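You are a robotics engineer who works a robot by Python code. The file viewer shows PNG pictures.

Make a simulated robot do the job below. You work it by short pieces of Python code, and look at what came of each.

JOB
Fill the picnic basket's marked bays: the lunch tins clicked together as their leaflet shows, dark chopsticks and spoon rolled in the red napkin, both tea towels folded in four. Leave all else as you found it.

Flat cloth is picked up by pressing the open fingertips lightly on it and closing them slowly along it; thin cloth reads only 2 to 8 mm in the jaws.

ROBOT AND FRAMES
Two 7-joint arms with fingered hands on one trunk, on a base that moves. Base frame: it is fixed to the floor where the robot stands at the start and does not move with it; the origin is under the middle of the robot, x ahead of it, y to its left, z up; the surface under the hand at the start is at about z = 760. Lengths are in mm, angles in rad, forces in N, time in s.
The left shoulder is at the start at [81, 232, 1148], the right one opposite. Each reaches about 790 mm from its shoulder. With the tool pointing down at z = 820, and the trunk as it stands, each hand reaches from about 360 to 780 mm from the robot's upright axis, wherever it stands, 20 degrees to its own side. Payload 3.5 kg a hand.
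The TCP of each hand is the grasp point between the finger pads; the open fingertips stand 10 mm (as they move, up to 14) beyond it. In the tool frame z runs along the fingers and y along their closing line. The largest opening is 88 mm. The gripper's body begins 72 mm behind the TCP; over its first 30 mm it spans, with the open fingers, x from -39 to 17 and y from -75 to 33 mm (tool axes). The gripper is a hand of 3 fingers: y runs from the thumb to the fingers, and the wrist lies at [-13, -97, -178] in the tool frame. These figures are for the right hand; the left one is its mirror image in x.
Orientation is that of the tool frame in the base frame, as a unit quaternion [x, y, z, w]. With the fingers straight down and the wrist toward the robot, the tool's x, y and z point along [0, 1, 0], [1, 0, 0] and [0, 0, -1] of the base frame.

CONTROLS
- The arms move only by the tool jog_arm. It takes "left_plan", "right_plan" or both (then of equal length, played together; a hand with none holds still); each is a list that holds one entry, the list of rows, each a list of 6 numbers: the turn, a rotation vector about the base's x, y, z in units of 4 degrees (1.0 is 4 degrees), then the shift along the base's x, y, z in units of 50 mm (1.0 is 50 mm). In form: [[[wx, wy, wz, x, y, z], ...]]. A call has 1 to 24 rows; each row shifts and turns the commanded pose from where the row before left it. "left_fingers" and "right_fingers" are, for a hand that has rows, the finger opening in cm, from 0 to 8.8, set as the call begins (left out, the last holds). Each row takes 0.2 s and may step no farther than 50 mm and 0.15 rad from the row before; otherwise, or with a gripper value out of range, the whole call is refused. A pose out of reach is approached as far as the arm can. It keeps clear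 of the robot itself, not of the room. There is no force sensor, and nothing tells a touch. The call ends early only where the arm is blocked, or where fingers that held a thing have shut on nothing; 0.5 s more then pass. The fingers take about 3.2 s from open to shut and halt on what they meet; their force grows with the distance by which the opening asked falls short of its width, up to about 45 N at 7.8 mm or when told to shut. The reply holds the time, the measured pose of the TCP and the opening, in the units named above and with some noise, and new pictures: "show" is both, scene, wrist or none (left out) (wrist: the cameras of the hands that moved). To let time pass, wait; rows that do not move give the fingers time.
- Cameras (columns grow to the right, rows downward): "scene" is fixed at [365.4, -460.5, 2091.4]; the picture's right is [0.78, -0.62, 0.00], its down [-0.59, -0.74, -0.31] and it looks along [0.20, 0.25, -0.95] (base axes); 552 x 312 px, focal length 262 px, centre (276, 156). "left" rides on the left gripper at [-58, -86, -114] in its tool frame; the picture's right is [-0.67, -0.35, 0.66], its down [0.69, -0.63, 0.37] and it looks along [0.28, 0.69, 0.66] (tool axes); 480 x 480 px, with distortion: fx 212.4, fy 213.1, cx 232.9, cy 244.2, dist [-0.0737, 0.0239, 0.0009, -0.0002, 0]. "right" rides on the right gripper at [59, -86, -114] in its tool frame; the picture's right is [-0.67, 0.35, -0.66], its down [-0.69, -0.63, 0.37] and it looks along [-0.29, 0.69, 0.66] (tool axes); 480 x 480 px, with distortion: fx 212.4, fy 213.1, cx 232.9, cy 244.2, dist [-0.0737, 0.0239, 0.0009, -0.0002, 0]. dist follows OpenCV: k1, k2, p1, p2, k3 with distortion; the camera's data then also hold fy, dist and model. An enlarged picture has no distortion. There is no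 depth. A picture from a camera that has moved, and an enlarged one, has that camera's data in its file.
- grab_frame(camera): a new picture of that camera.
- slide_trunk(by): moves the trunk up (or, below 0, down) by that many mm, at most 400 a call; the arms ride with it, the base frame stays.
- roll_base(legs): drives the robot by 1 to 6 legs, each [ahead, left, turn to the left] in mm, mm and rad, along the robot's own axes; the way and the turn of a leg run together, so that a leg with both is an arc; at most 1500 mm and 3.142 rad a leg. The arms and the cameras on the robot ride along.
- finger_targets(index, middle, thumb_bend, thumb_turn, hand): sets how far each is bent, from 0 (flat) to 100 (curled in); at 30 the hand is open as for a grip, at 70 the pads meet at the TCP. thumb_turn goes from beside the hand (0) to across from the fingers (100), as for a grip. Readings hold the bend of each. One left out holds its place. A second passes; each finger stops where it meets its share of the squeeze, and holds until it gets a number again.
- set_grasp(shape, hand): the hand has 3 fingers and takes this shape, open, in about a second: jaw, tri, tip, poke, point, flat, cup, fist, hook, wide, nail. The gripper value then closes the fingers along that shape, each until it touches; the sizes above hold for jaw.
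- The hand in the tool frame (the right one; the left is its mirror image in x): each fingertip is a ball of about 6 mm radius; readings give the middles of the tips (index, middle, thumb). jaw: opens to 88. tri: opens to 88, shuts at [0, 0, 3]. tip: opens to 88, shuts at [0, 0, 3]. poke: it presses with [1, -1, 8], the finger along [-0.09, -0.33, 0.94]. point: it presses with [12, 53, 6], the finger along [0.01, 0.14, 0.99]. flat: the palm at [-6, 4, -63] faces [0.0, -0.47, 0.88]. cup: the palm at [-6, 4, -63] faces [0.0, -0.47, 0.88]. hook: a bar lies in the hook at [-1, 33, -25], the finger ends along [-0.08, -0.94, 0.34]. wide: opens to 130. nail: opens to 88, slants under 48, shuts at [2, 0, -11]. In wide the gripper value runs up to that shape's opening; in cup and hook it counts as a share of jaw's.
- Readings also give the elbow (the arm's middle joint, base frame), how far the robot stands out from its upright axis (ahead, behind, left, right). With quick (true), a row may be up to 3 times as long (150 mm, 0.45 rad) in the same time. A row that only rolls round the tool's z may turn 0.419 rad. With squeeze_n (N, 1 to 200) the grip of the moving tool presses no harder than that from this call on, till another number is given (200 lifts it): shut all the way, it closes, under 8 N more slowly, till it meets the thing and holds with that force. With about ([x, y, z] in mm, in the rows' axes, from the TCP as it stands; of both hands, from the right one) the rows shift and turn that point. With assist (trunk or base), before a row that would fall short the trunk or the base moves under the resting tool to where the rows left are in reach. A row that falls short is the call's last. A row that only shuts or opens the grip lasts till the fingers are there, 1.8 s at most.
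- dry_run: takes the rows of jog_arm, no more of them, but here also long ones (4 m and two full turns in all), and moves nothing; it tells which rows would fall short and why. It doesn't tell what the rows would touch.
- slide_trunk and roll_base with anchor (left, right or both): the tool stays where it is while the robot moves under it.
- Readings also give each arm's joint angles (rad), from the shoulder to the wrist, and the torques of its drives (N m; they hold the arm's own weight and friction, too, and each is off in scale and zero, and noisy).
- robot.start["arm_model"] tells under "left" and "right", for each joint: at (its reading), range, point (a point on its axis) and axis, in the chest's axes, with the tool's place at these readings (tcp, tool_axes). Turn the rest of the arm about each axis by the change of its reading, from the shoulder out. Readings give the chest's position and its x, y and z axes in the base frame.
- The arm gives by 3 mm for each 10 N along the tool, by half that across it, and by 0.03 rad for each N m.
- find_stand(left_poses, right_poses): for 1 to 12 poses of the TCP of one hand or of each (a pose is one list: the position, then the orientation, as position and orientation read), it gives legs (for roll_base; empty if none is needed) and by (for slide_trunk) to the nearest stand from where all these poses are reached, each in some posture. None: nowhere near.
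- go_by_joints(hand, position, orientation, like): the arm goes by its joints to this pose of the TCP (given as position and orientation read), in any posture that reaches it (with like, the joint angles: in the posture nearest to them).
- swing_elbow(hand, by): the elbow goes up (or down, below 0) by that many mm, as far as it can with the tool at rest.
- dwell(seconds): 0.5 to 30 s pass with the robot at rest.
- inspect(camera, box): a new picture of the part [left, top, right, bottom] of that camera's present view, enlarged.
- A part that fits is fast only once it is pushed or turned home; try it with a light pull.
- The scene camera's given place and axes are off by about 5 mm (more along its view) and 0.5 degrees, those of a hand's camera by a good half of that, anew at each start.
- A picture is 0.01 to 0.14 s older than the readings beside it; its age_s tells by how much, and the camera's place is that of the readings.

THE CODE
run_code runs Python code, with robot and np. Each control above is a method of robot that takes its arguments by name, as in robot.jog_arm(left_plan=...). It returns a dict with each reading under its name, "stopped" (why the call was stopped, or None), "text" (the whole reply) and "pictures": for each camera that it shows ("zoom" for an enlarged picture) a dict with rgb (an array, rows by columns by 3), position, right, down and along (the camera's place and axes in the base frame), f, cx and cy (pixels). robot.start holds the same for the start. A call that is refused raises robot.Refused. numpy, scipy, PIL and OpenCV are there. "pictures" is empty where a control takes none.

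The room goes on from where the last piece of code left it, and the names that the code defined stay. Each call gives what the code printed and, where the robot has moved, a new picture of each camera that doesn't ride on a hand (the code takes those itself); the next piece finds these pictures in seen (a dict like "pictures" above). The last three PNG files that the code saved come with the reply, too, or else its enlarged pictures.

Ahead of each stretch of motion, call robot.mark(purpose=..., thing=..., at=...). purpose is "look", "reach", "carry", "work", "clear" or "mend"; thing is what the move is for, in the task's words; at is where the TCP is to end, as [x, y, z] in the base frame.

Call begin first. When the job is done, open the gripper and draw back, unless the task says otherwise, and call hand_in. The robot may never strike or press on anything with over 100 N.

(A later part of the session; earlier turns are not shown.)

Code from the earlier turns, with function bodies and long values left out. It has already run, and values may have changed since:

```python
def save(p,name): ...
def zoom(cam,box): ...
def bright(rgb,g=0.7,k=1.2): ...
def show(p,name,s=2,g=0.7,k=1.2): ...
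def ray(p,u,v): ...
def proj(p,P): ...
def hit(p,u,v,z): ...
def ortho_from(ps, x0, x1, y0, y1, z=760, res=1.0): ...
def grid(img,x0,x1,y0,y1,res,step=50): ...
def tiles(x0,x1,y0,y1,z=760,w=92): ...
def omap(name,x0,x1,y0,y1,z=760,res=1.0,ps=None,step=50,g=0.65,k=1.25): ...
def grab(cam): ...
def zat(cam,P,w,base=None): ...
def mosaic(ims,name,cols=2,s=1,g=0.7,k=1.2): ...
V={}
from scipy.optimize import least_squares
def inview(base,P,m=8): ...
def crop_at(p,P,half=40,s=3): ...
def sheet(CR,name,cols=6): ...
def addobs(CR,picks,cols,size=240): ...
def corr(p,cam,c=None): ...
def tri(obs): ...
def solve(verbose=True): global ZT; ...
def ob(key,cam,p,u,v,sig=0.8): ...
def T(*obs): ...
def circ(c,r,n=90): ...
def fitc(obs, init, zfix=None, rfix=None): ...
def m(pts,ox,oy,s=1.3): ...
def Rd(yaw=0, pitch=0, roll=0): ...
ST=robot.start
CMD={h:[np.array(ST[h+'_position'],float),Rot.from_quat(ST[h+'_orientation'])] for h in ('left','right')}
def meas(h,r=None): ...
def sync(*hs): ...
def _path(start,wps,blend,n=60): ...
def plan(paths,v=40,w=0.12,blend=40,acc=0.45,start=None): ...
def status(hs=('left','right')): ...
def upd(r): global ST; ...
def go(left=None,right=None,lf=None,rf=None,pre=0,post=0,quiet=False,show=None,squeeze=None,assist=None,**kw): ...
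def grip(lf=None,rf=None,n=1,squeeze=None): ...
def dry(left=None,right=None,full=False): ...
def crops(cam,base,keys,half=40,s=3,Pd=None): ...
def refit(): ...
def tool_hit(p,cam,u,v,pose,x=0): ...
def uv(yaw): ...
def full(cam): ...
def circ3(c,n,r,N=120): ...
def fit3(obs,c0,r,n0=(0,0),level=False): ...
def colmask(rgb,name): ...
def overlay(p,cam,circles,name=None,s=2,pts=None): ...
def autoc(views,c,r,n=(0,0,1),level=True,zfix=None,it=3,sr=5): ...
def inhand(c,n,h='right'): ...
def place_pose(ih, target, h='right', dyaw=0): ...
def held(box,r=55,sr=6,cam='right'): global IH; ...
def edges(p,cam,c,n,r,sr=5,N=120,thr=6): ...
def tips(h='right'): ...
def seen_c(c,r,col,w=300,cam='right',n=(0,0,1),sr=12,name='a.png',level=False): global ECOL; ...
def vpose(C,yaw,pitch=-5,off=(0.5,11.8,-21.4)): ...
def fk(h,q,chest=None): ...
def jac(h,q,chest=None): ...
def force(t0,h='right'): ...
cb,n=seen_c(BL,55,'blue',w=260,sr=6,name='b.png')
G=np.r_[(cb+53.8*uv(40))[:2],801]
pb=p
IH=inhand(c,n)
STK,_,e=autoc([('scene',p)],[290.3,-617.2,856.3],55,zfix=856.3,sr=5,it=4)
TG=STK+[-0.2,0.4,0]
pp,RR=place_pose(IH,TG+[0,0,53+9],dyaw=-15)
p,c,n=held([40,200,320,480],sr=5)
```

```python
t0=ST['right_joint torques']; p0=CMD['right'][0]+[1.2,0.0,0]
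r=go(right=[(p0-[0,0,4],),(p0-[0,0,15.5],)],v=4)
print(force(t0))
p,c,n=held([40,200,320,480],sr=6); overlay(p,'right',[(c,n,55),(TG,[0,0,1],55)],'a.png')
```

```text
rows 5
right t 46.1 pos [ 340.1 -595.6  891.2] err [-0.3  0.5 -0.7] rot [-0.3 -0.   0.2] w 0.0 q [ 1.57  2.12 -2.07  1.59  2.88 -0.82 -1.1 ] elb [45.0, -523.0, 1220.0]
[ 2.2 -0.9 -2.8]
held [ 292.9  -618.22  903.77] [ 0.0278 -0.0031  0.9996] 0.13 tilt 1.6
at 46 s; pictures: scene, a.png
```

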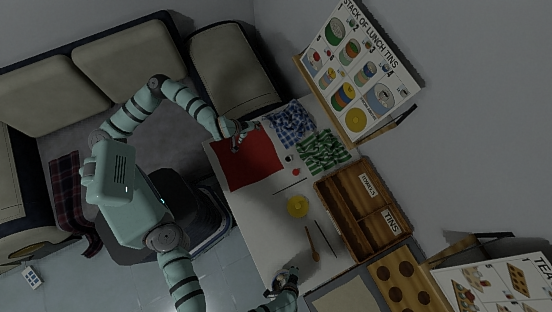

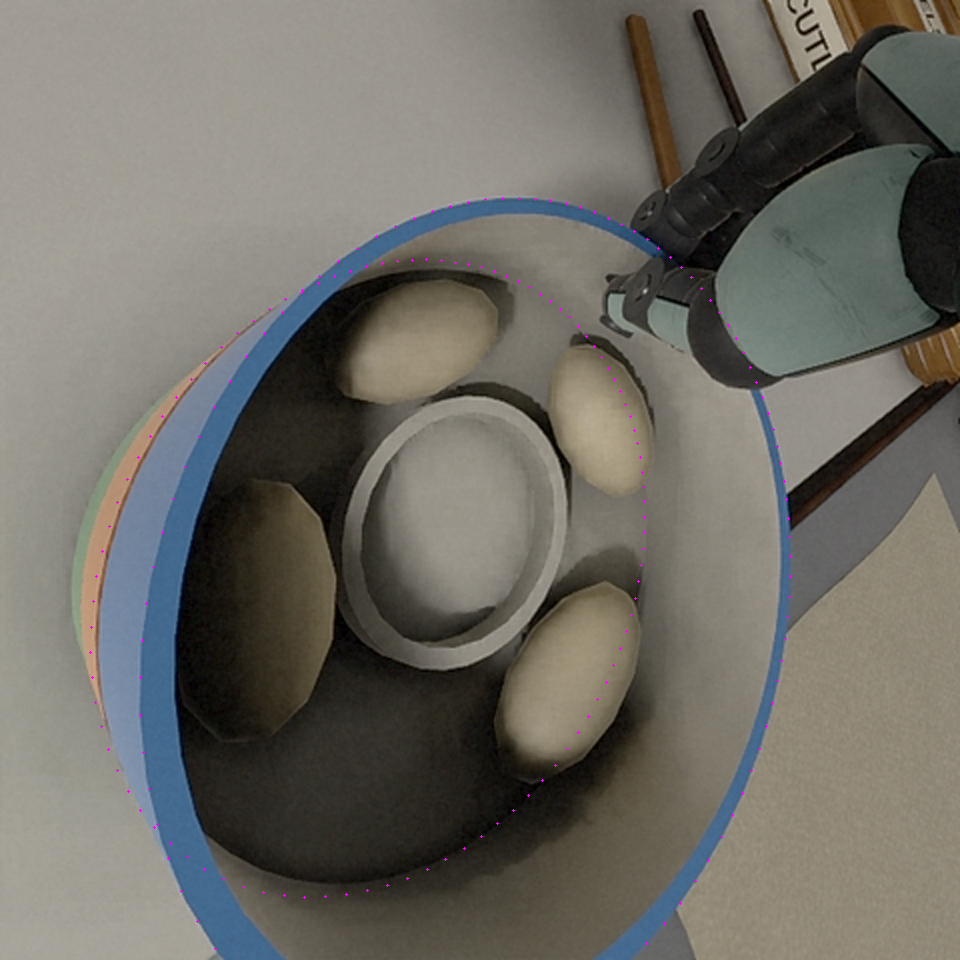

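```python
ECOL='white'
rg,_,e=autoc([('right',V['bl_in'])],[384.6,-457.4,776],23.6,sr=10,it=4); print('ring',rg,e)
print('ring outer/inner',fitc([('right',p,m([(470,396),(342,545),(440,669),(567,510)],0,0,2))],[292,-618,868,23],rfix=23.6))
print('floor edge',fitc([('right',p,m([(420,270),(350,882),(230,850),(470,852),(640,480)],0,0,2))],[292,-618,861,52],rfix=52))
robot.mark(purpose='work',thing='blue lunch tin',at=[291,-618,855])
p0=CMD['right'][0]
r=go(right=[(p0+[0,0,27],)],rf=16,pre=3,v=12)
cb,n=seen_c([291.5,-618,902.7],55,'blue',w=280,sr=6)
```

```text
ring [ 385.64 -457.8   773.77] 0.06
ring outer/inner (array([ 293.1, -619.1,  866. ,   23.6]), np.float64(0.1))
floor edge (array([ 290.8, -618.3,  860. ,   52. ]), np.float64(1.5))
rows 6
right t 48.7 pos [ 339.7 -595.4  917.9] err [-0.7  0.7 -1. ] rot [-0.3 -0.   0.1] w 16.7 q [ 1.61  2.17 -2.01  1.61  2.78 -0.91 -0.96] elb [31.0, -521.0, 1221.1]
blue [ 291.59 -618.02  903.1 ] [ 0.002  -0.0018  1.    ] 0.12 tilt 0.0
at 49 s; pictures: scene, a.png
```

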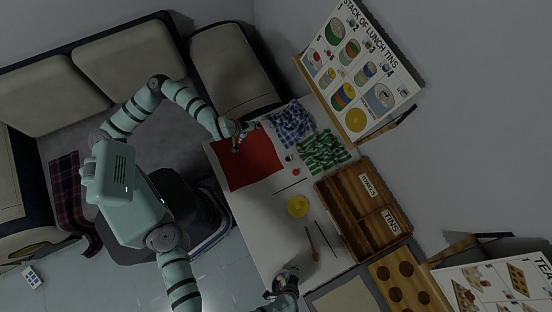

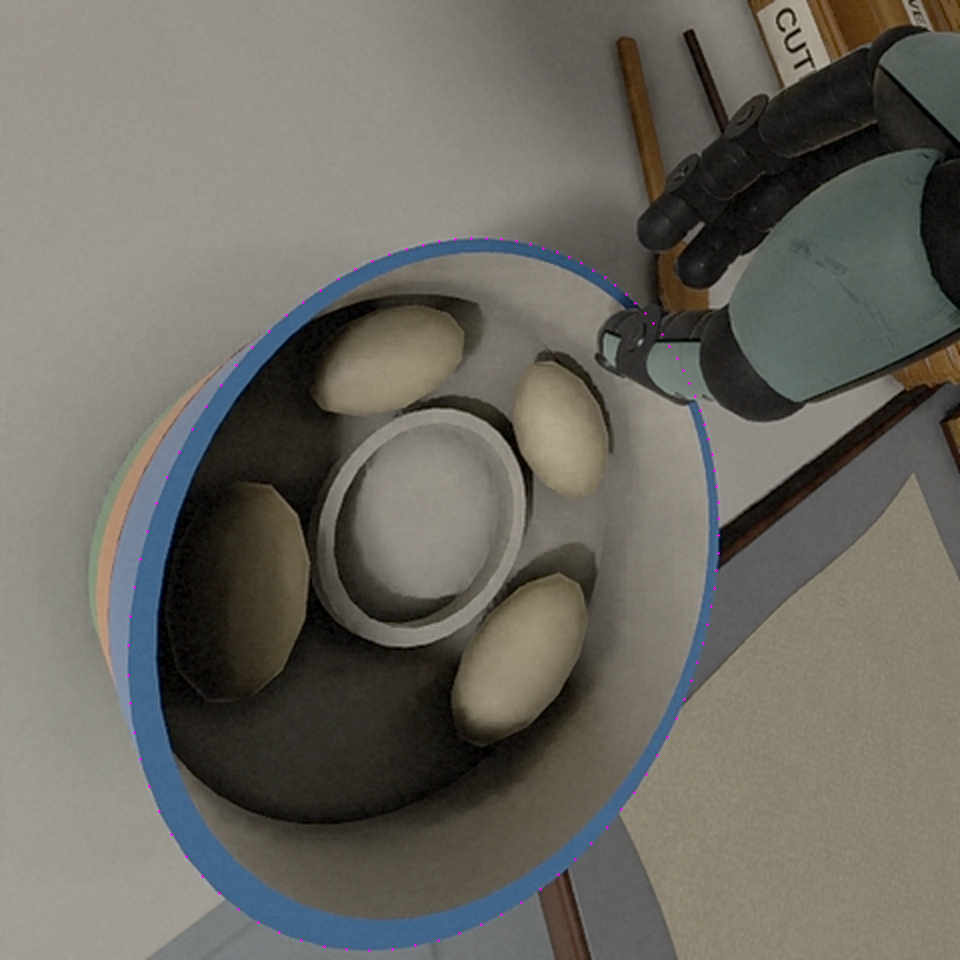

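```python
Rp=Rd(25); C=np.r_[cb[:2],0]-Rp.apply([-1.5,0,0])+[0.6,-0.5,0]
r=dry(right=[(C+[0,0,916],Rp),(C+[0,0,852],)])
r=go(right=[(C+[0,0,916],Rp),(C+[0,0,877],),(C+[0,0,872],)],rf=0,v=[18,15,4],blend=[15,0])
t0=ST['right_joint torques']
r=go(right=[(C+[0,0,860],)],v=4); print(force(t0),tips())
cb2,n=seen_c(cb,55,'blue',w=300,sr=6)
```

```text
every row is in reach
right fingertips at the last pose, as now bent (base frame): [[302.0, -606.0, 849.0], [308.0, -619.0, 849.0], [278.0, -623.0, 849.0]]
rows 8
right t 50.7 pos [ 290.8 -616.5  871.7] err [-0.8  0.7 -0.3] rot [0.  0.  0.1] w 0.0 q [ 1.9   2.26 -2.4   1.54  2.86 -0.9  -1.22] elb [4.0, -521.0, 1195.0]
rows 4
right t 52.0 pos [ 291.9 -614.7  869.4] err [0.3 2.5 9.4] rot [ 0.  -0.6  0. ] w 0.7 q [ 1.95  2.25 -2.46  1.52  2.88 -0.9  -1.24] elb [7.0, -522.0, 1191.0]
[  3.9  -1.7 -31. ] [[ 288.8 -608.2  867.4]
 [ 295.4 -623.9  867.2]
 [ 292.4 -616.5  870.6]]
blue [ 293.14 -617.34  902.28] [0.0097 0.0056 0.9999] 0.17 tilt 0.8
at 52 s; pictures: scene, a.png
```

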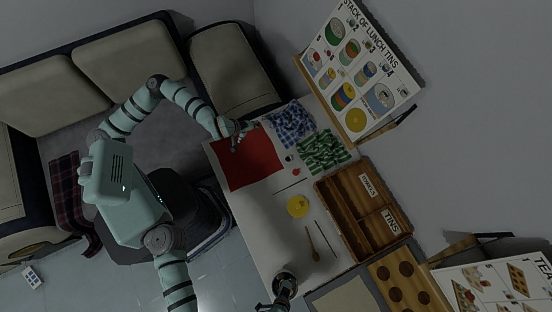

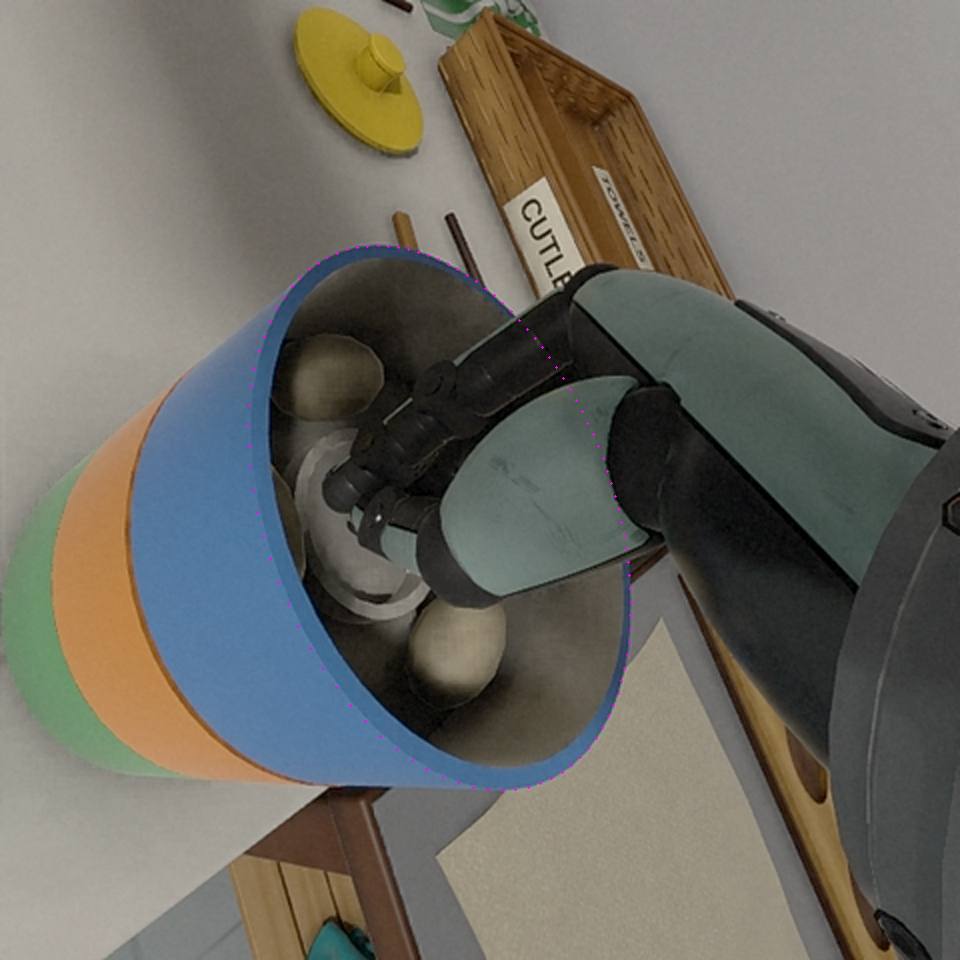

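```python
r=go(right=[(CMD['right'][0]+[-1.2,-1.8,-5],)],v=3); print(force(t0),tips())
cb2,n=seen_c(cb2,55,'blue',w=300,sr=6)
```

```text
rows 2
right t 52.9 pos [ 291.8 -614.4  868.6] err [ 1.4  4.6 13.6] rot [-0.3 -1.1  0.1] w 0.0 q [ 1.98  2.26 -2.48  1.51  2.87 -0.89 -1.25] elb [7.0, -523.0, 1188.0]
[  7.4  -5.4 -48.1] [[ 288.2 -608.9  866.6]
 [ 294.8 -623.8  866.8]
 [ 290.3 -616.7  870.1]]
blue [ 292.21 -617.42  901.73] [-0.      0.0025  1.    ] 0.17 tilt 0.0
at 53 s; pictures: scene, a.png
```

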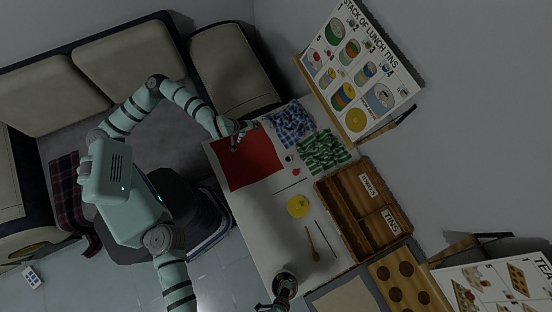

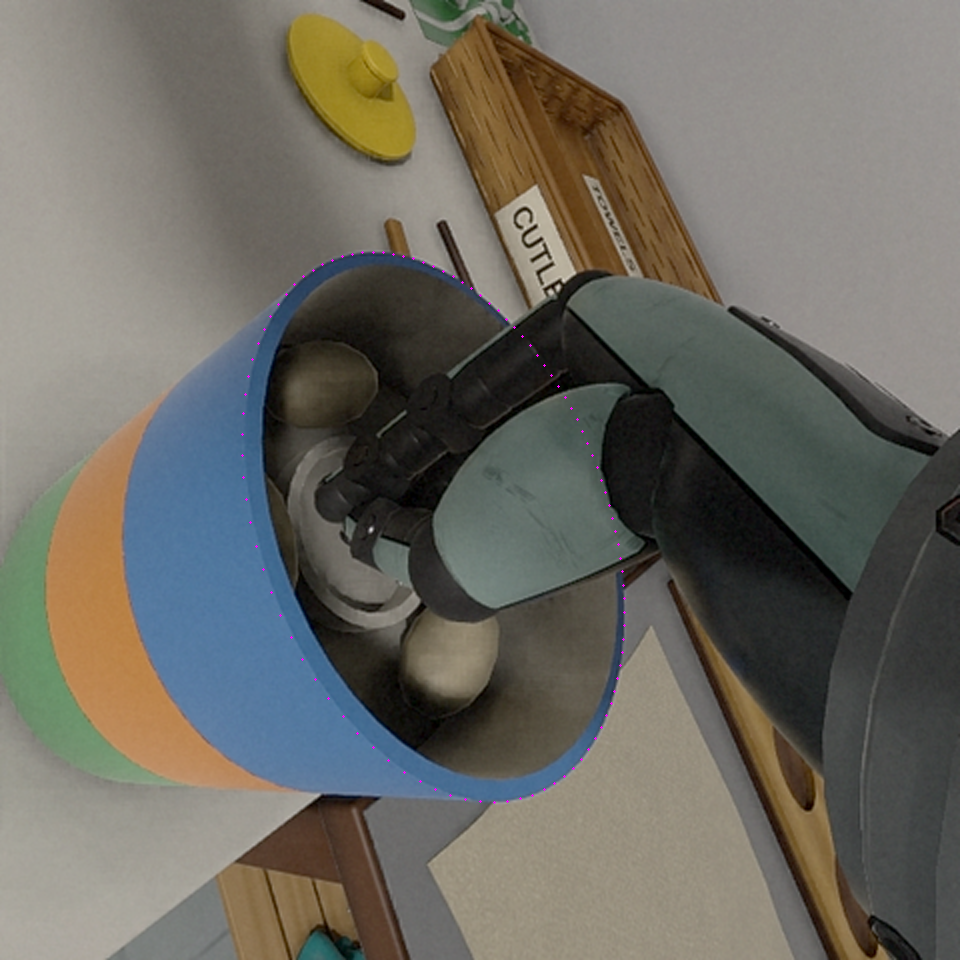

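```python
cupf=lambda: fitc([('right',V['R0_cup'],m([(174,185),(203,159),(318,256),(290,280)],0,0)),('left',V['L0_cup'],m([(797,410),(885,336),(953,387),(858,464)],718,0)),('scene',V['S_cup'],m([(265,754),(317,704),(369,753),(317,803)],0,624))],[675,-170,780,20])
capf=lambda: fitc([('right',V['R0_cup'],m([(371,448),(402,424),(494,508)],0,0)),('left',V['L0_cup'],m([(1082,230),(1187,154),(1266,208)],718,0)),('scene',V['S_cup'],m([(378,942),(430,891),(482,940)],0,624))],[665,-248,770,20])
CUP=cupf()[0]; CAP=capf()[0]; print(CUP,CAP)
robot.mark(purpose='clear',thing='blue lunch tin',at=[291,-617,935])
p0=CMD['right'][0]
r=go(right=[([291.3,-617,925],)],v=25)
cb,n=seen_c([291.8,-617.6,901.6],55,'blue',w=260,sr=6,level=True)
robot.mark(purpose='reach',thing='sauce cup',at=[676,-172,778])
r=go(right=[([330,-570,945],Rd(25)),([640,-215,890],Rd(30)),([CUP[0],CUP[1],815],)],rf=56,v=[45,48,25],blend=[40,60])
p=zat('right',CUP[:3],100); V['cup1']=p; overlay(p,'right',[(CUP[:3],[0,0,1],19.2)],'b.png')
p=zat('scene',[291.8,-617.6,880],60); V['S_bl2']=p; show(p,'c.png'); print(tips())
```

```text
[ 676.  -171.7  779.2   19. ] [ 665.2 -250.9  771.9   18.8]
rows 4
right t 54.2 pos [ 290.5 -616.5  924.1] err [-0.8  0.5 -0.9] rot [-0.1 -0.1  0.1] w 1.3 q [ 1.8   2.34 -2.14  1.59  2.77 -1.04 -1.01] elb [-17.0, -513.0, 1204.0]
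blue [ 292.02 -617.71  901.84] [-0. -0.  1.] 0.17 tilt 0.0
rows 17
right t 58.8 pos [ 675.9 -170.9  814.7] err [-0.1  0.8 -0.3] rot [ 0.1 -0.1 -0. ] w 55.9 q [ 1.56  0.78 -1.76  1.09  1.88 -0.52  0.23] elb [362.0, -345.0, 1120.0]
[[ 703.5 -149.3  811.1]
 [ 709.9 -161.1  812.2]
 [ 645.6 -188.2  812. ]]
at 59 s; pictures: scene, a.png, b.png, c.png
```

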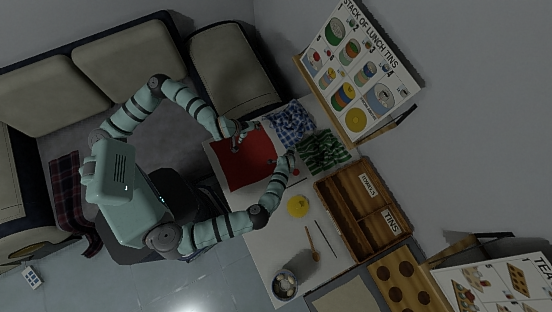

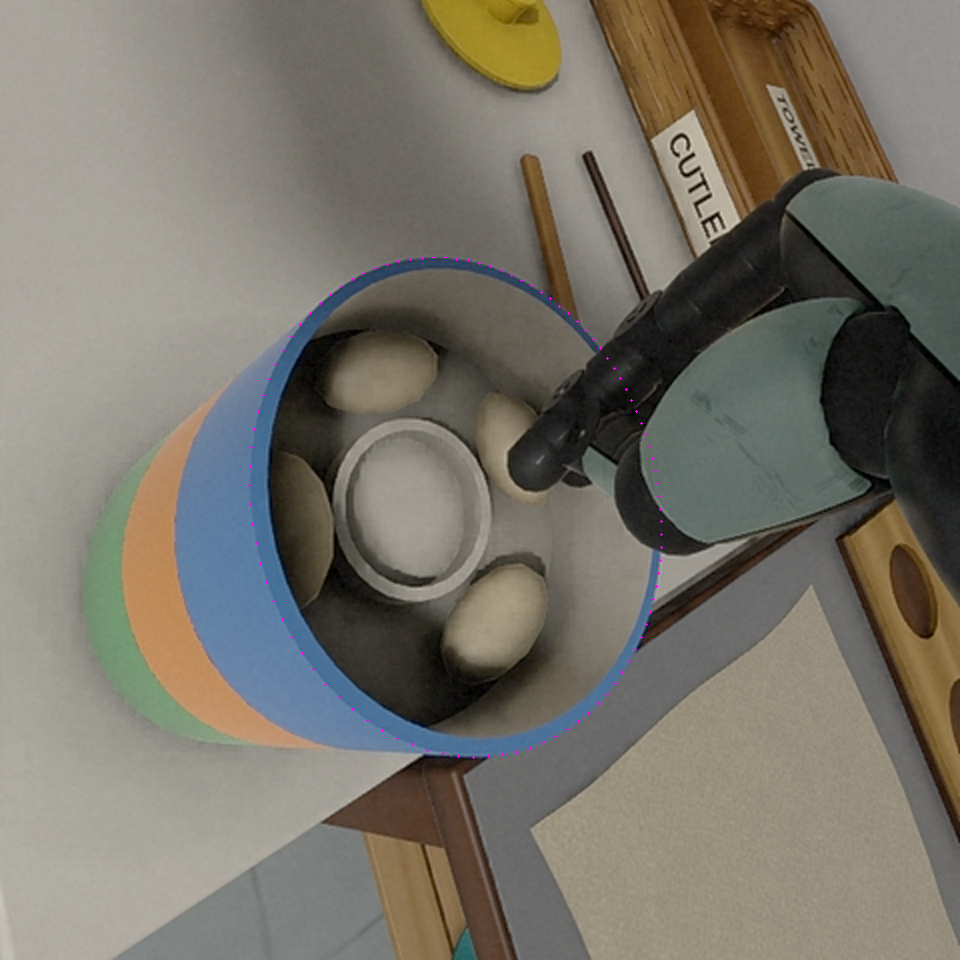

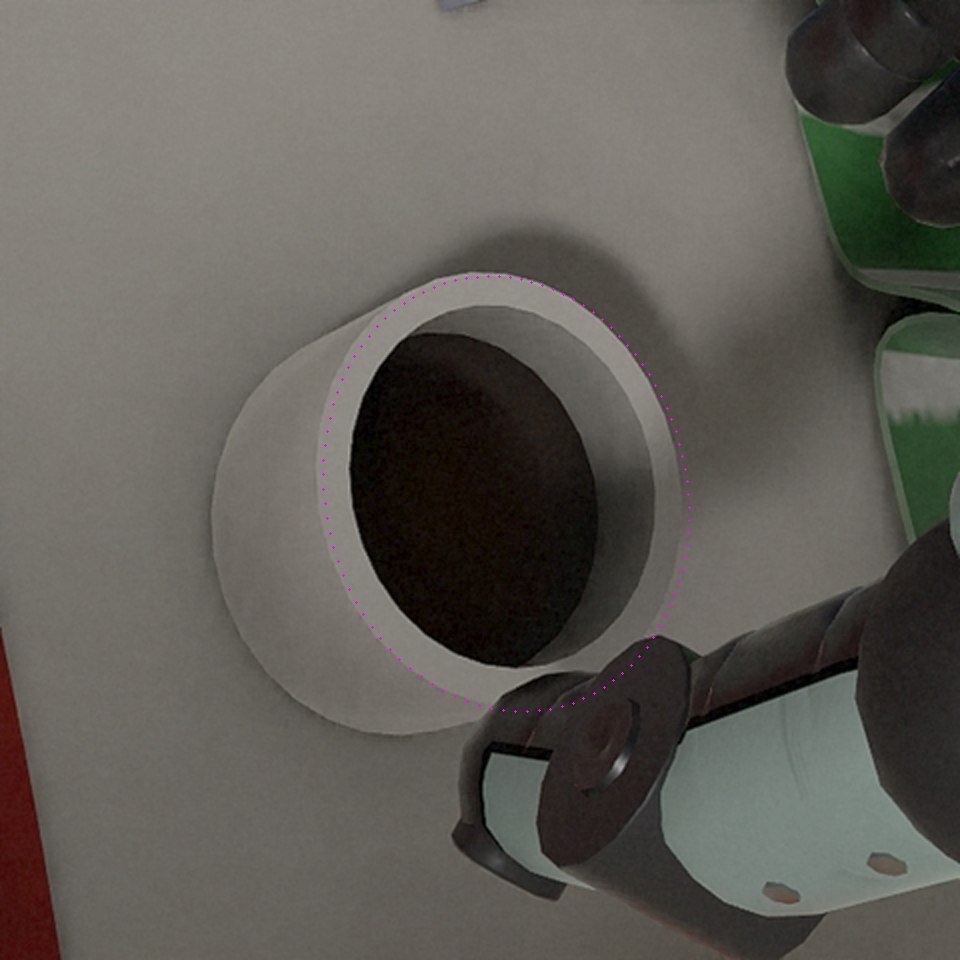

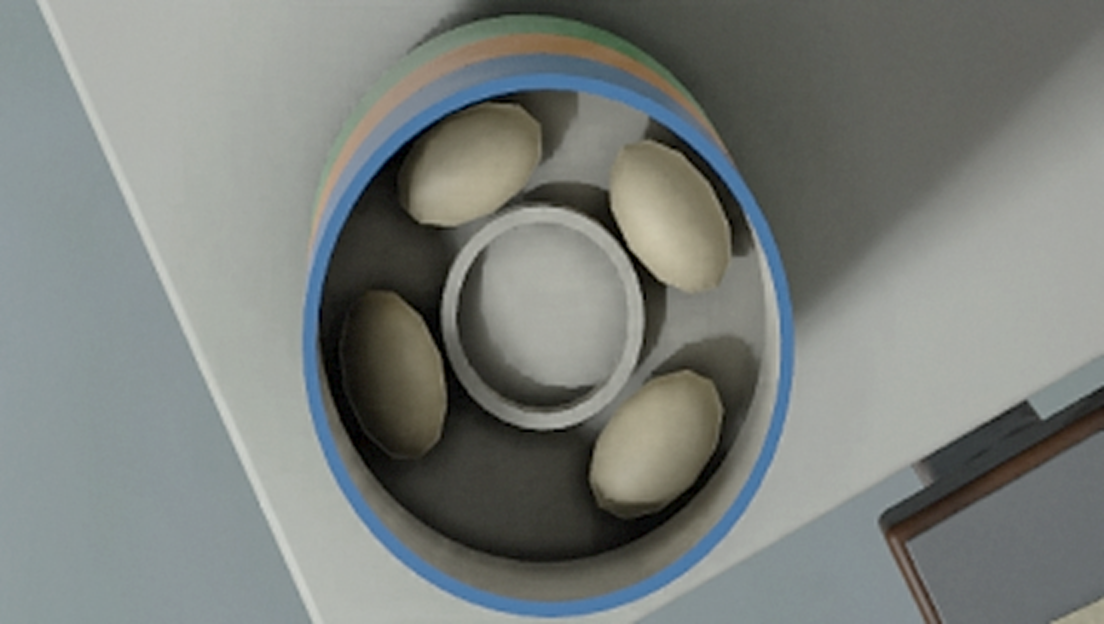

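```python
rim=m([(480,272),(317,470),(685,520),(420,680),(620,335),(350,350)],0,0,2)
cu=fitc([('right',V['cup1'],rim),('right',V['R0_cup'],m([(174,185),(203,159),(318,256),(290,280)],0,0)),('scene',V['S_cup'],m([(265,754),(317,704),(369,753),(317,803)],0,624))],[675,-170,780,20]); print(cu, fitc([('right',V['cup1'],rim)],[675,-170,780,19],rfix=19))
q=corr(V['cup1'],'right')
for z in (757,758,759,760,761): print(z,[round(float(np.hypot(*(hit(q,u,v,z)[:2]-cu[0][:2]))),1) for u,v in m([(212,520),(260,675),(390,735),(250,390)],0,0,2)])
q=corr(V['S_bl2'],'scene'); c0=hit(q,*m([(542,317)],0,0,2)[0],866)
print(c0,[np.degrees(np.arctan2(*(hit(q,u,v,868)-c0)[1::-1])).round() for u,v in m([(578,150),(700,330),(515,480),(400,258)],0,0,2)])
print(fitc([('scene',V['S_bl2'],m([(441,315),(542,205),(645,317),(542,430)],0,0,2))],[292,-617,866,23],zfix=866))
```

```text
(array([ 676.2, -171.4,  778.7,   19.2]), np.float64(0.5)) (array([ 673.7, -171.1,  782. ,   19. ]), np.float64(0.1))
757 [18.4, 19.0, 18.8, 19.4]
758 [18.9, 19.4, 19.0, 19.7]
759 [19.4, 19.9, 19.1, 19.9]
760 [19.9, 20.4, 19.2, 20.1]
761 [20.3, 20.8, 19.4, 20.4]
[ 291.6853466  -618.16128711  866.        ] [np.float64(38.0), np.float64(-42.0), np.float64(-139.0), np.float64(121.0)]
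(array([ 291.9, -618.3,  866. ,   23.5]), np.float64(0.0))
at 59 s; pictures: none, as the robot has not moved
```

```python
Rc=Rd(30); G=np.array([675.8,-171.3,776.3])-Rc.apply([-1.5,0,0])-[0,0.7,0]
r=go(right=[(G,)],v=15)
r=grip(rf=0,squeeze=30)
robot.mark(purpose='carry',thing='sauce cup',at=[292,-618,878])
RING=np.array([292.0,-618.0,866])
r=dry(right=[(G+[0,0,80],),([340,-560,945],Rd(38)),(RING+[0,0,50],),(RING,)])
r=go(right=[(G+[0,0,90],),([345,-555,950],Rd(38)),(RING+[0,0,72],),(RING+[0,0,35],)],v=[25,42,20,12],blend=[60,50,15],acc=0.25)
print(tips())
p=zat('right',RING+[0,0,25],130); V['cup2']=p
ps,R=meas('right'); overlay(p,'right',[(ps+R.apply([-1.5,0,-3]),[0,0,1],19.2),(RING,[0,0,1],23.5)],'a.png')
```

```text
rows 4
right t 60.1 pos [ 674.9 -170.7  776. ] err [-0.1  0.  -0.3] rot [ 0.1 -0.1 -0. ] w 55.9 q [ 1.48  0.72 -1.73  1.    1.87 -0.48  0.17] elb [362.0, -336.0, 1091.0]
right t 61.9 pos [ 675.1 -170.3  775.6] err [ 0.1  0.4 -0.7] rot [ 0.1 -0.1 -0. ] w 27.2 q [ 1.48  0.72 -1.73  1.    1.87 -0.48  0.17] elb [362.0, -336.0, 1091.0]
  tips [[5.3, 18.3, 3.5], [-10.4, 19.3, 2.6], [-0.5, -23.5, 2.4]] bend [59.0, 59.0, 55.0, 100.0]
every row is in reach
right fingertips at the last pose, as now bent (base frame): [[303.0, -602.0, 862.0], [313.0, -614.0, 862.0], [273.0, -632.0, 863.0]]
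rows 25
right t 68.1 pos [ 291.4 -618.8  899.6] err [-0.6 -0.8 -1.4] rot [-0.1 -0.2 -0.2] w 23.9 q [ 2.    2.26 -2.36  1.45  2.87 -1.2  -1.22] elb [8.0, -523.0, 1188.0]
[[ 303.  -604.   896.4]
 [ 311.9 -614.2  896. ]
 [ 275.7 -635.6  897.1]]
at 68 s; pictures: scene, a.png
```

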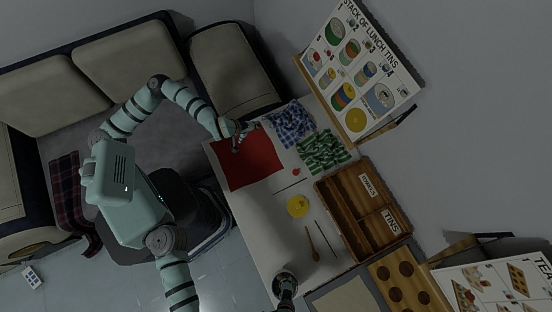

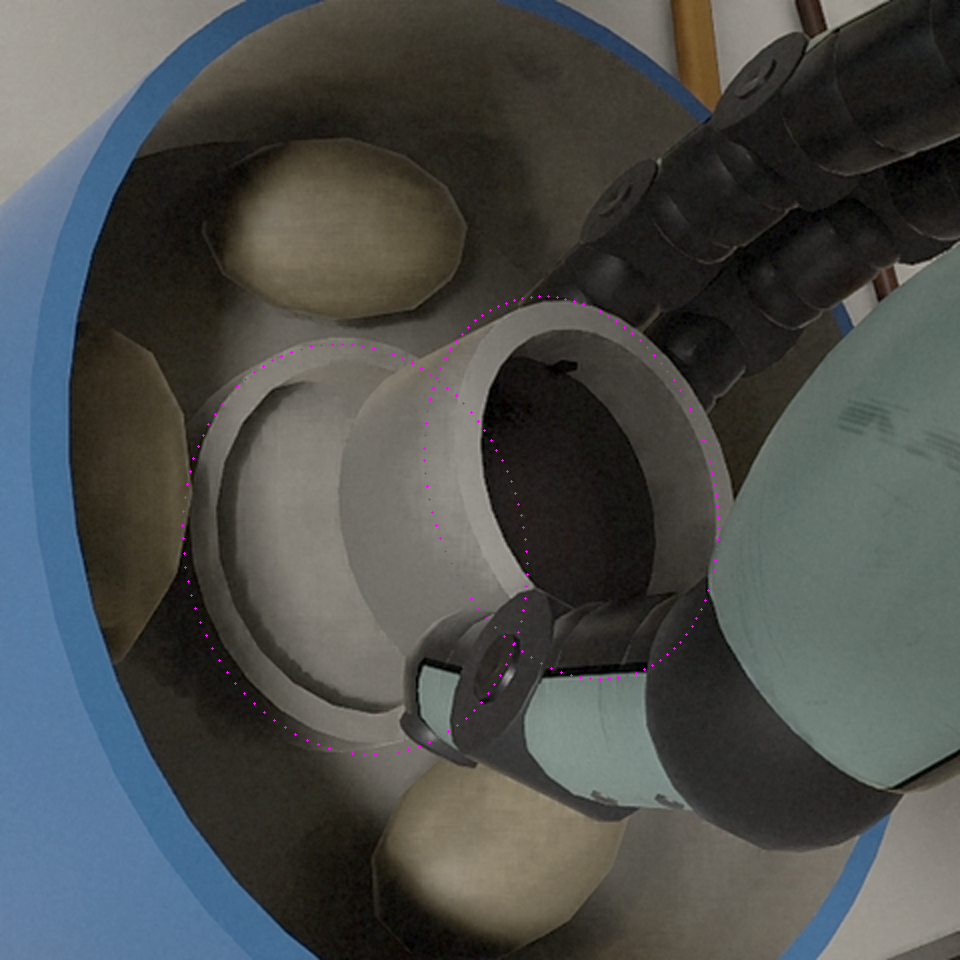

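```python
r=grip(rf=0,n=2,squeeze=8)
p=zat('right',RING+[0,0,25],130); V['cup3']=p
ps,R=meas('right'); overlay(p,'right',[(ps+R.apply([-1.5,0,-3]),[0,0,1],19.2),(RING,[0,0,1],23.5)],'a.png')
```

```text
right t 69.0 pos [ 291.4 -618.7  899.8] err [-0.6 -0.7 -1.2] rot [-0.2 -0.3 -0.3] w 28.6 q [ 2.    2.26 -2.36  1.45  2.87 -1.2  -1.22] elb [8.0, -523.0, 1188.0]
  tips [[5.5, 19.3, 2.9], [-9.4, 19.6, 2.5], [-1.0, -24.4, 1.2]] bend [58.0, 58.0, 57.0, 100.0]
at 69 s; pictures: scene, a.png
```

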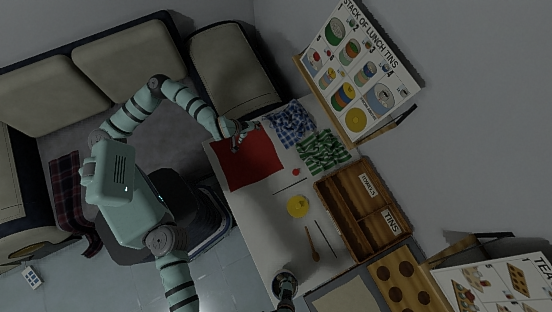

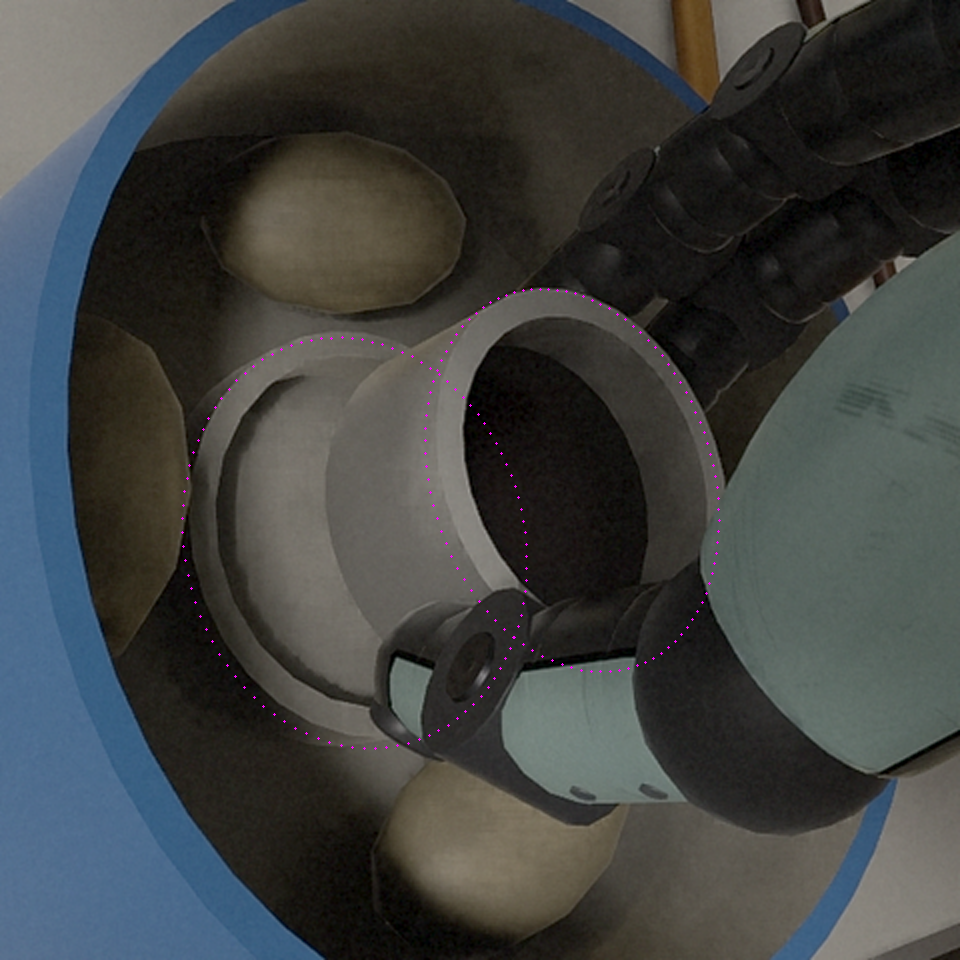

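```python
def fitcyl(cam,p,parts,c0,level=False,zprior=None):
    # parts: list of (radius, depth below top, points)
    q=corr(p,cam); o=q['position']
    def f(x):
        n=np.array([x[3],x[4],1]); n/=np.linalg.norm(n); out=[]
        for r,dz,pts in parts:
            c=x[:3]-dz*n; d=np.array([ray(q,u,v) for u,v in pts]); h=o+d*(((c-o)@n)/(d@n))[:,None]; out+=list(np.linalg.norm(h-c,axis=1)-r)
        if level: out+=[x[3]*1e3,x[4]*1e3]
        if zprior: out.append((x[2]-zprior[0])/zprior[1]*0.15)
        return out
    s=least_squares(f,np.r_[c0,0,0]); n=np.array([s.x[3],s.x[4],1]); n/=np.linalg.norm(n); return s.x[:3].round(2),n.round(4),np.abs(s.fun).max().round(2)
M2=lambda pts:m(pts,0,0,2)
cc,nn,e=fitcyl('right',V['cup3'],[(19.3,0,M2([(545,288),(437,440),(460,545),(640,322),(725,500),(470,330)])),(16.2,0,M2([(550,317),(464,440),(490,535),(640,360),(700,490)])),(19.3,21,M2([(326,490),(350,590),(350,400),(375,630)]))],[292,-618,903],zprior=(903,1)); print(cc,nn,e,'base',cc-21*nn)
rr,_,e=fitcyl('right',V['cup3'],[(23.5,0,M2([(345,332),(190,510),(230,660),(340,744),(240,372)])),(20.3,0,M2([(216,510),(290,378),(270,660),(365,708)]))],[292,-618,866],level=True,zprior=(866,1)); print(rr,e)
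print(fitcyl('right',V['cup1'],[(19.3,0,rim),(16.2,0,M2([(495,305),(350,465),(655,500),(515,667)])),(19.3,21,M2([(212,520),(260,675),(390,735),(250,390)]))],[676,-171,780]))
```

```text
[ 298.18 -619.28  898.08] [-0.0219  0.0099  0.9997] 0.79 base [ 298.6399 -619.4879  877.0863]
[ 292.15 -617.79  867.13] 0.47
(array([ 676.67, -171.26,  777.68]), array([-0.0179, -0.0067,  0.9998]), np.float64(0.49))
at 69 s; pictures: none, as the robot has not moved
```

```python
p=zat('right',RING+[0,0,28],80); V['cup4']=p
overlay(p,'right',[(cc,nn,19.3),(cc,nn,16.2),(cc-21*nn,nn,19.3)],'a.png')
p=zat('scene',RING+[0,0,30],46); overlay(p,'scene',[(cc,nn,19.3),(RING,[0,0,1],23.5)],'b.png'); V['cup4s']=p
print(tips())
```

```text
[[ 303.3 -602.6  896.9]
 [ 312.7 -614.2  897.4]
 [ 272.7 -634.4  898.5]]
at 69 s; pictures: a.png, b.png
```

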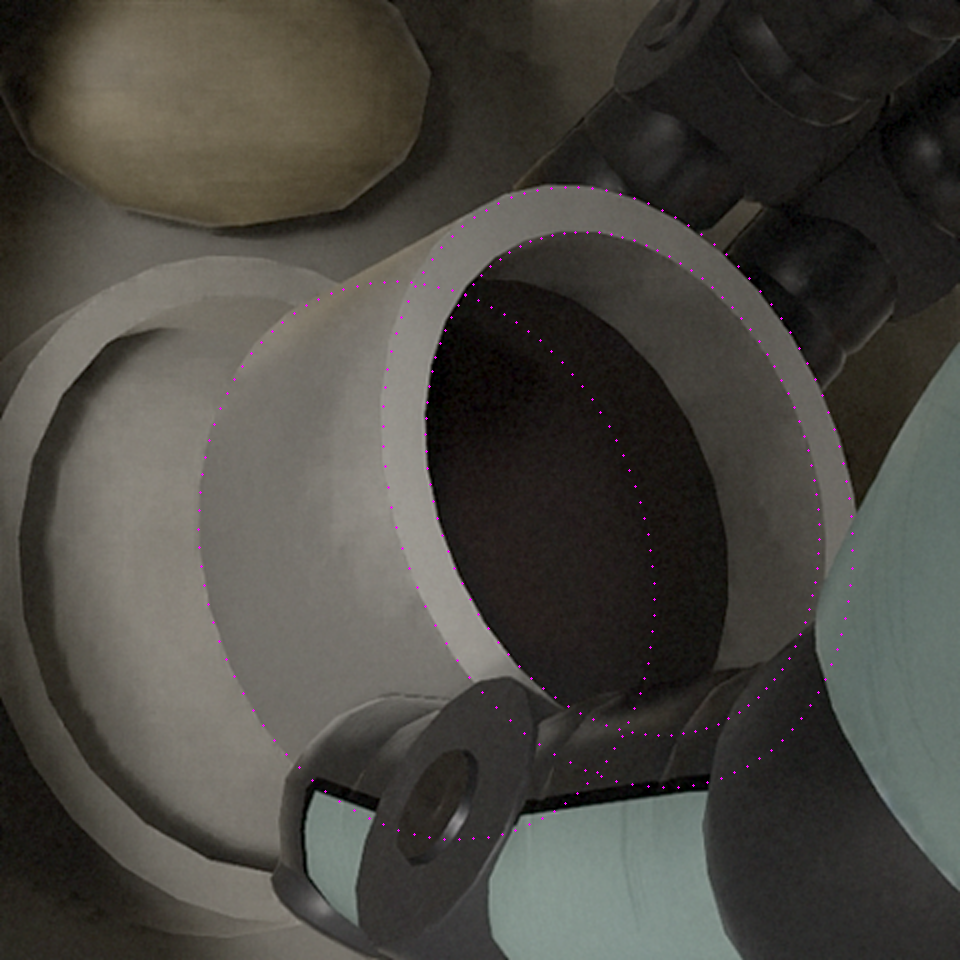

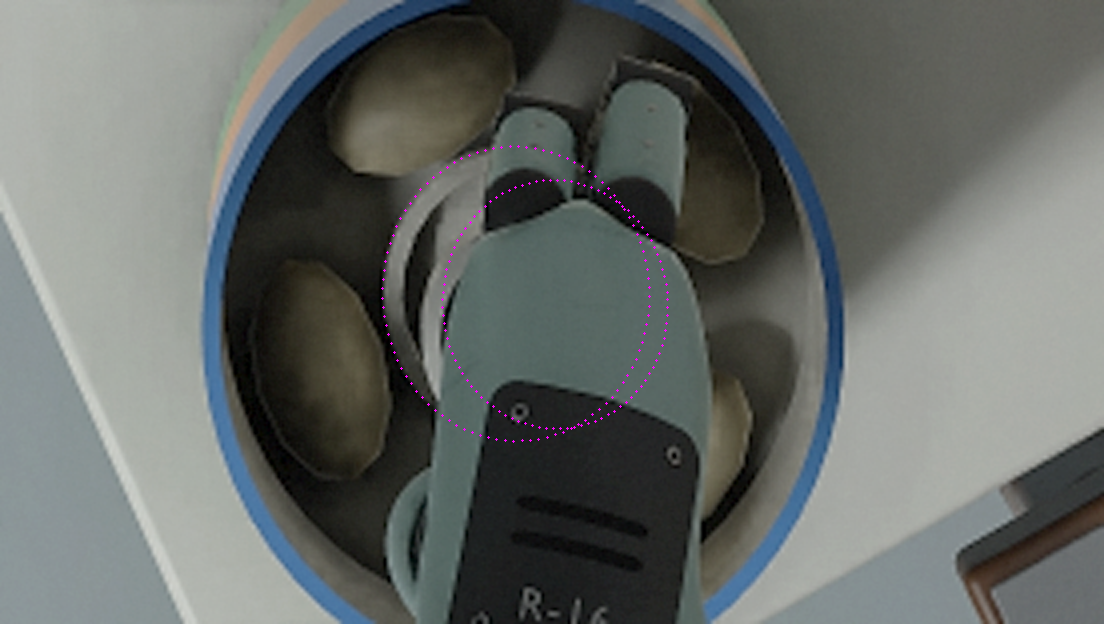

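```python
def fit2(parts,x0,pri=None):
    # x: c(3), n(2), rout, rin, H ; parts: (cam,p,which r,depth factor,pts)
    def f(x):
        n=np.array([x[3],x[4],1]); n/=np.linalg.norm(n); out=[]
        for cam,p,ri,df,pts in parts:
            q=corr(p,cam); o=q['position']; c=x[:3]-df*x[7]*n; d=np.array([ray(q,u,v) for u,v in pts]); h=o+d*(((c-o)@n)/(d@n))[:,None]; out+=list(np.linalg.norm(h-c,axis=1)-x[5+ri])
        if pri: out+=pri(x)
        return out
    s=least_squares(f,x0); return s.x.round(3),np.abs(s.fun).max().round(2)
x,e=fit2([('right',V['cup4'],0,0,M2([(565,184),(383,410),(410,580),(690,228),(810,380),(855,510),(450,228),(470,672)])),('right',V['cup4'],1,0,M2([(580,231),(426,410),(455,570),(520,668),(740,300),(825,530),(470,288)])),('right',V['cup4'],0,1,M2([(198,520),(225,660),(235,375),(290,758),(320,298)])),('scene',V['cup4s'],0,0,M2([(421,325),(425,288),(425,360),(437,395)]))],[294,-618,902,0,0,18.5,15.5,20],lambda x:[(x[7]-20.5)*0.15]); print(x,e)
n=np.array([x[3],x[4],1]); print('base',x[:3]-x[7]*n)
x2,e=fit2([('right',V['cup1'],0,0,rim),('right',V['cup1'],1,0,M2([(495,305),(350,465),(655,500),(515,667)])),('right',V['cup1'],0,1,M2([(212,520),(260,675),(390,735),(250,390)])),('scene',V['S_cup'],0,0,m([(265,754),(317,704),(369,753),(317,803)],0,624))],[676,-171,780,0,0,19,16,21],lambda x:[x[3]*100,x[4]*100]); print(x2,e)
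```

```text
[ 2.92187e+02 -6.19430e+02  9.04412e+02 -1.30000e-02  2.30000e-02
  1.84660e+01  1.56510e+01  1.97380e+01] 0.71
base [ 292.443594 -619.883974  884.674   ]
[ 6.76518e+02 -1.71264e+02  7.77924e+02 -1.00000e-03 -0.00000e+00
  1.93030e+01  1.61210e+01  2.03550e+01] 0.46
at 69 s; pictures: none, as the robot has not moved
```

```python
p0=CMD['right'][0]+[-0.5,1.7,0]
r=go(right=[(p0-[0,0,16],)],v=6)
p=zat('right',RING+[0,0,8],90); V['cup5']=p; overlay(p,'right',[(RING,[0,0,1],23.5),(RING,[0,0,1],20.3)],'a.png')
```

```text
rows 3
right t 70.1 pos [ 291.1 -616.5  884.3] err [-0.4 -0.2 -0.7] rot [-0.2 -0.3 -0.2] w 30.0 q [ 2.05  2.25 -2.45  1.44  2.87 -1.16 -1.27] elb [11.0, -524.0, 1184.0]
at 70 s; pictures: scene, a.png
```

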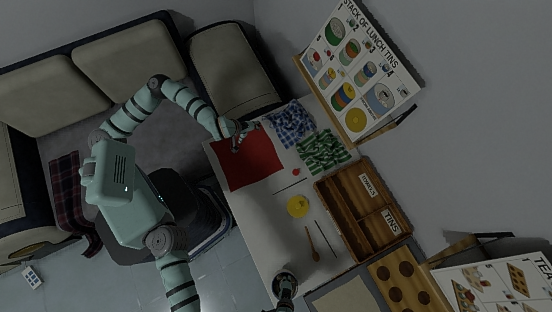

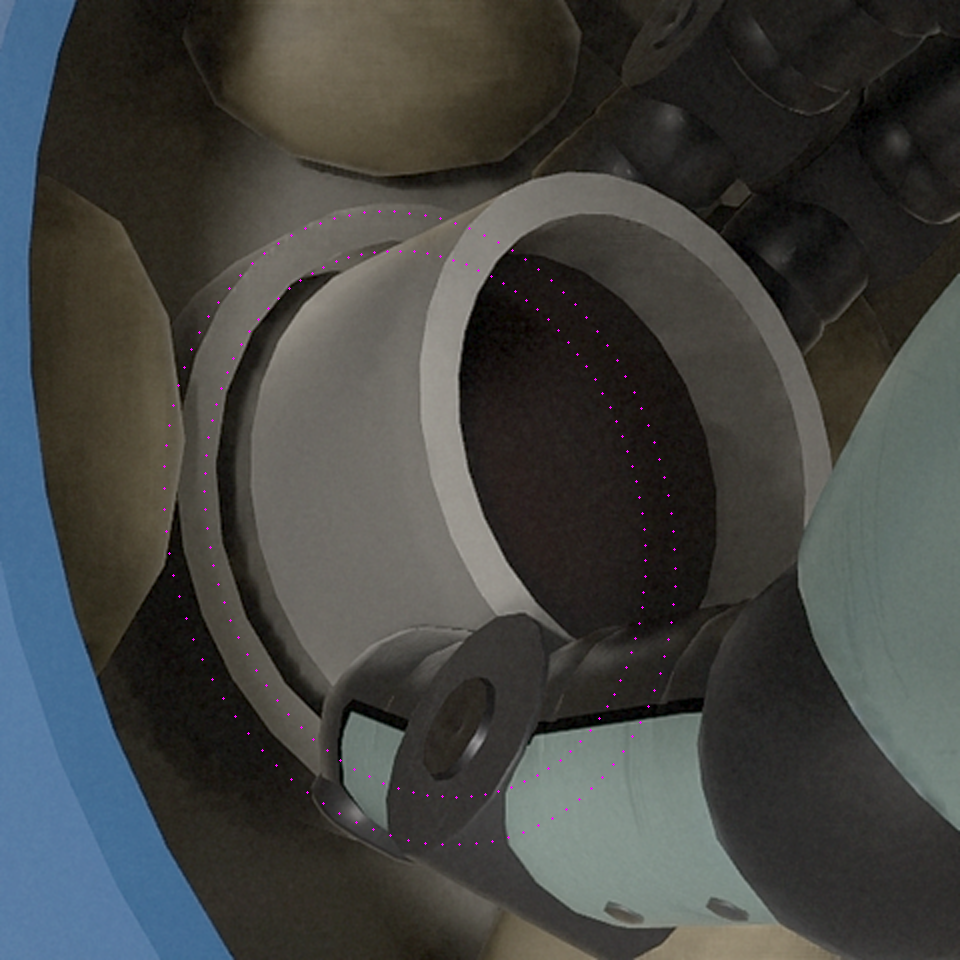

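```python
t0=ST['right_joint torques']
r=go(right=[(CMD['right'][0]-[0,0,8],)],v=3); print(force(t0))
p=zat('right',RING+[0,0,8],90); V['cup6']=p; overlay(p,'right',[],'a.png')
```

```text
rows 3
right t 71.1 pos [ 290.2 -616.3  878.9] err [-1.3  0.   1.9] rot [-0.  -0.6 -0.2] w 30.5 q [ 2.09  2.25 -2.5   1.43  2.88 -1.16 -1.29] elb [12.0, -525.0, 1180.0]
[ 3.8 -0.8 -9.2]
at 71 s; pictures: scene, a.png
```

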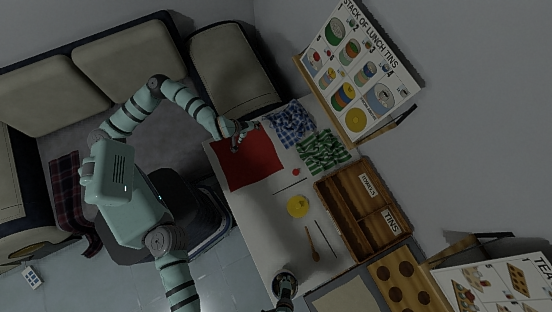

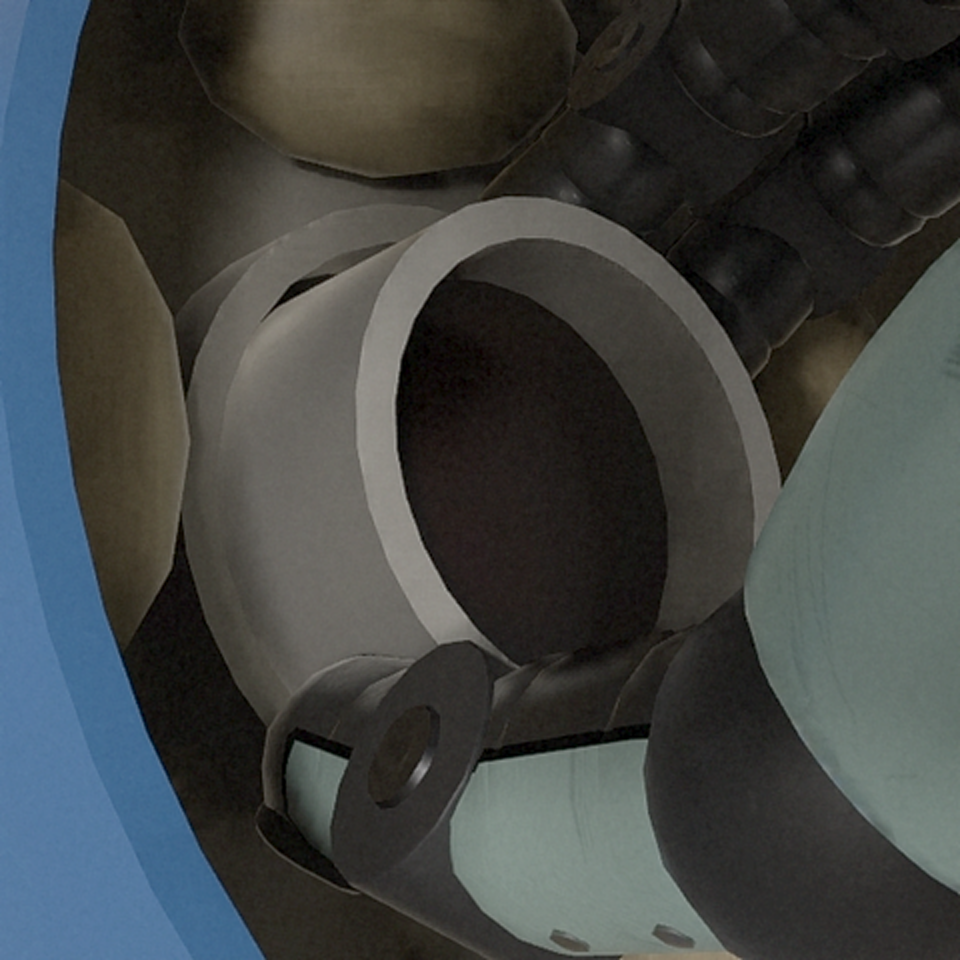

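```python
robot.mark(purpose='work',thing='sauce cup',at=[291,-617,871])
def cupz(name='a.png',c0=(292,-618,882)):
    global ECOL
    p=zat('right',RING+[0,0,8],90); overlay(p,'right',[],name); return p
r=go(right=[(CMD['right'][0]+[0,-0.8,-6],)],v=2,pre=2,rf=0,squeeze=20); print(force(t0),tips())
V['cup7']=cupz()
```

```text
rows 6
right t 72.6 pos [ 290.2 -615.7  877.5] err [-1.3  1.4  6.5] rot [ 0.1 -0.8 -0.1] w 26.5 q [ 2.12  2.25 -2.53  1.41  2.88 -1.16 -1.3 ] elb [14.0, -525.0, 1177.0]
[ 11.   -3.3 -31.9] [[ 301.1 -600.4  874.8]
 [ 309.7 -613.   876.4]
 [ 271.4 -631.3  873.1]]
at 73 s; pictures: scene, a.png
```

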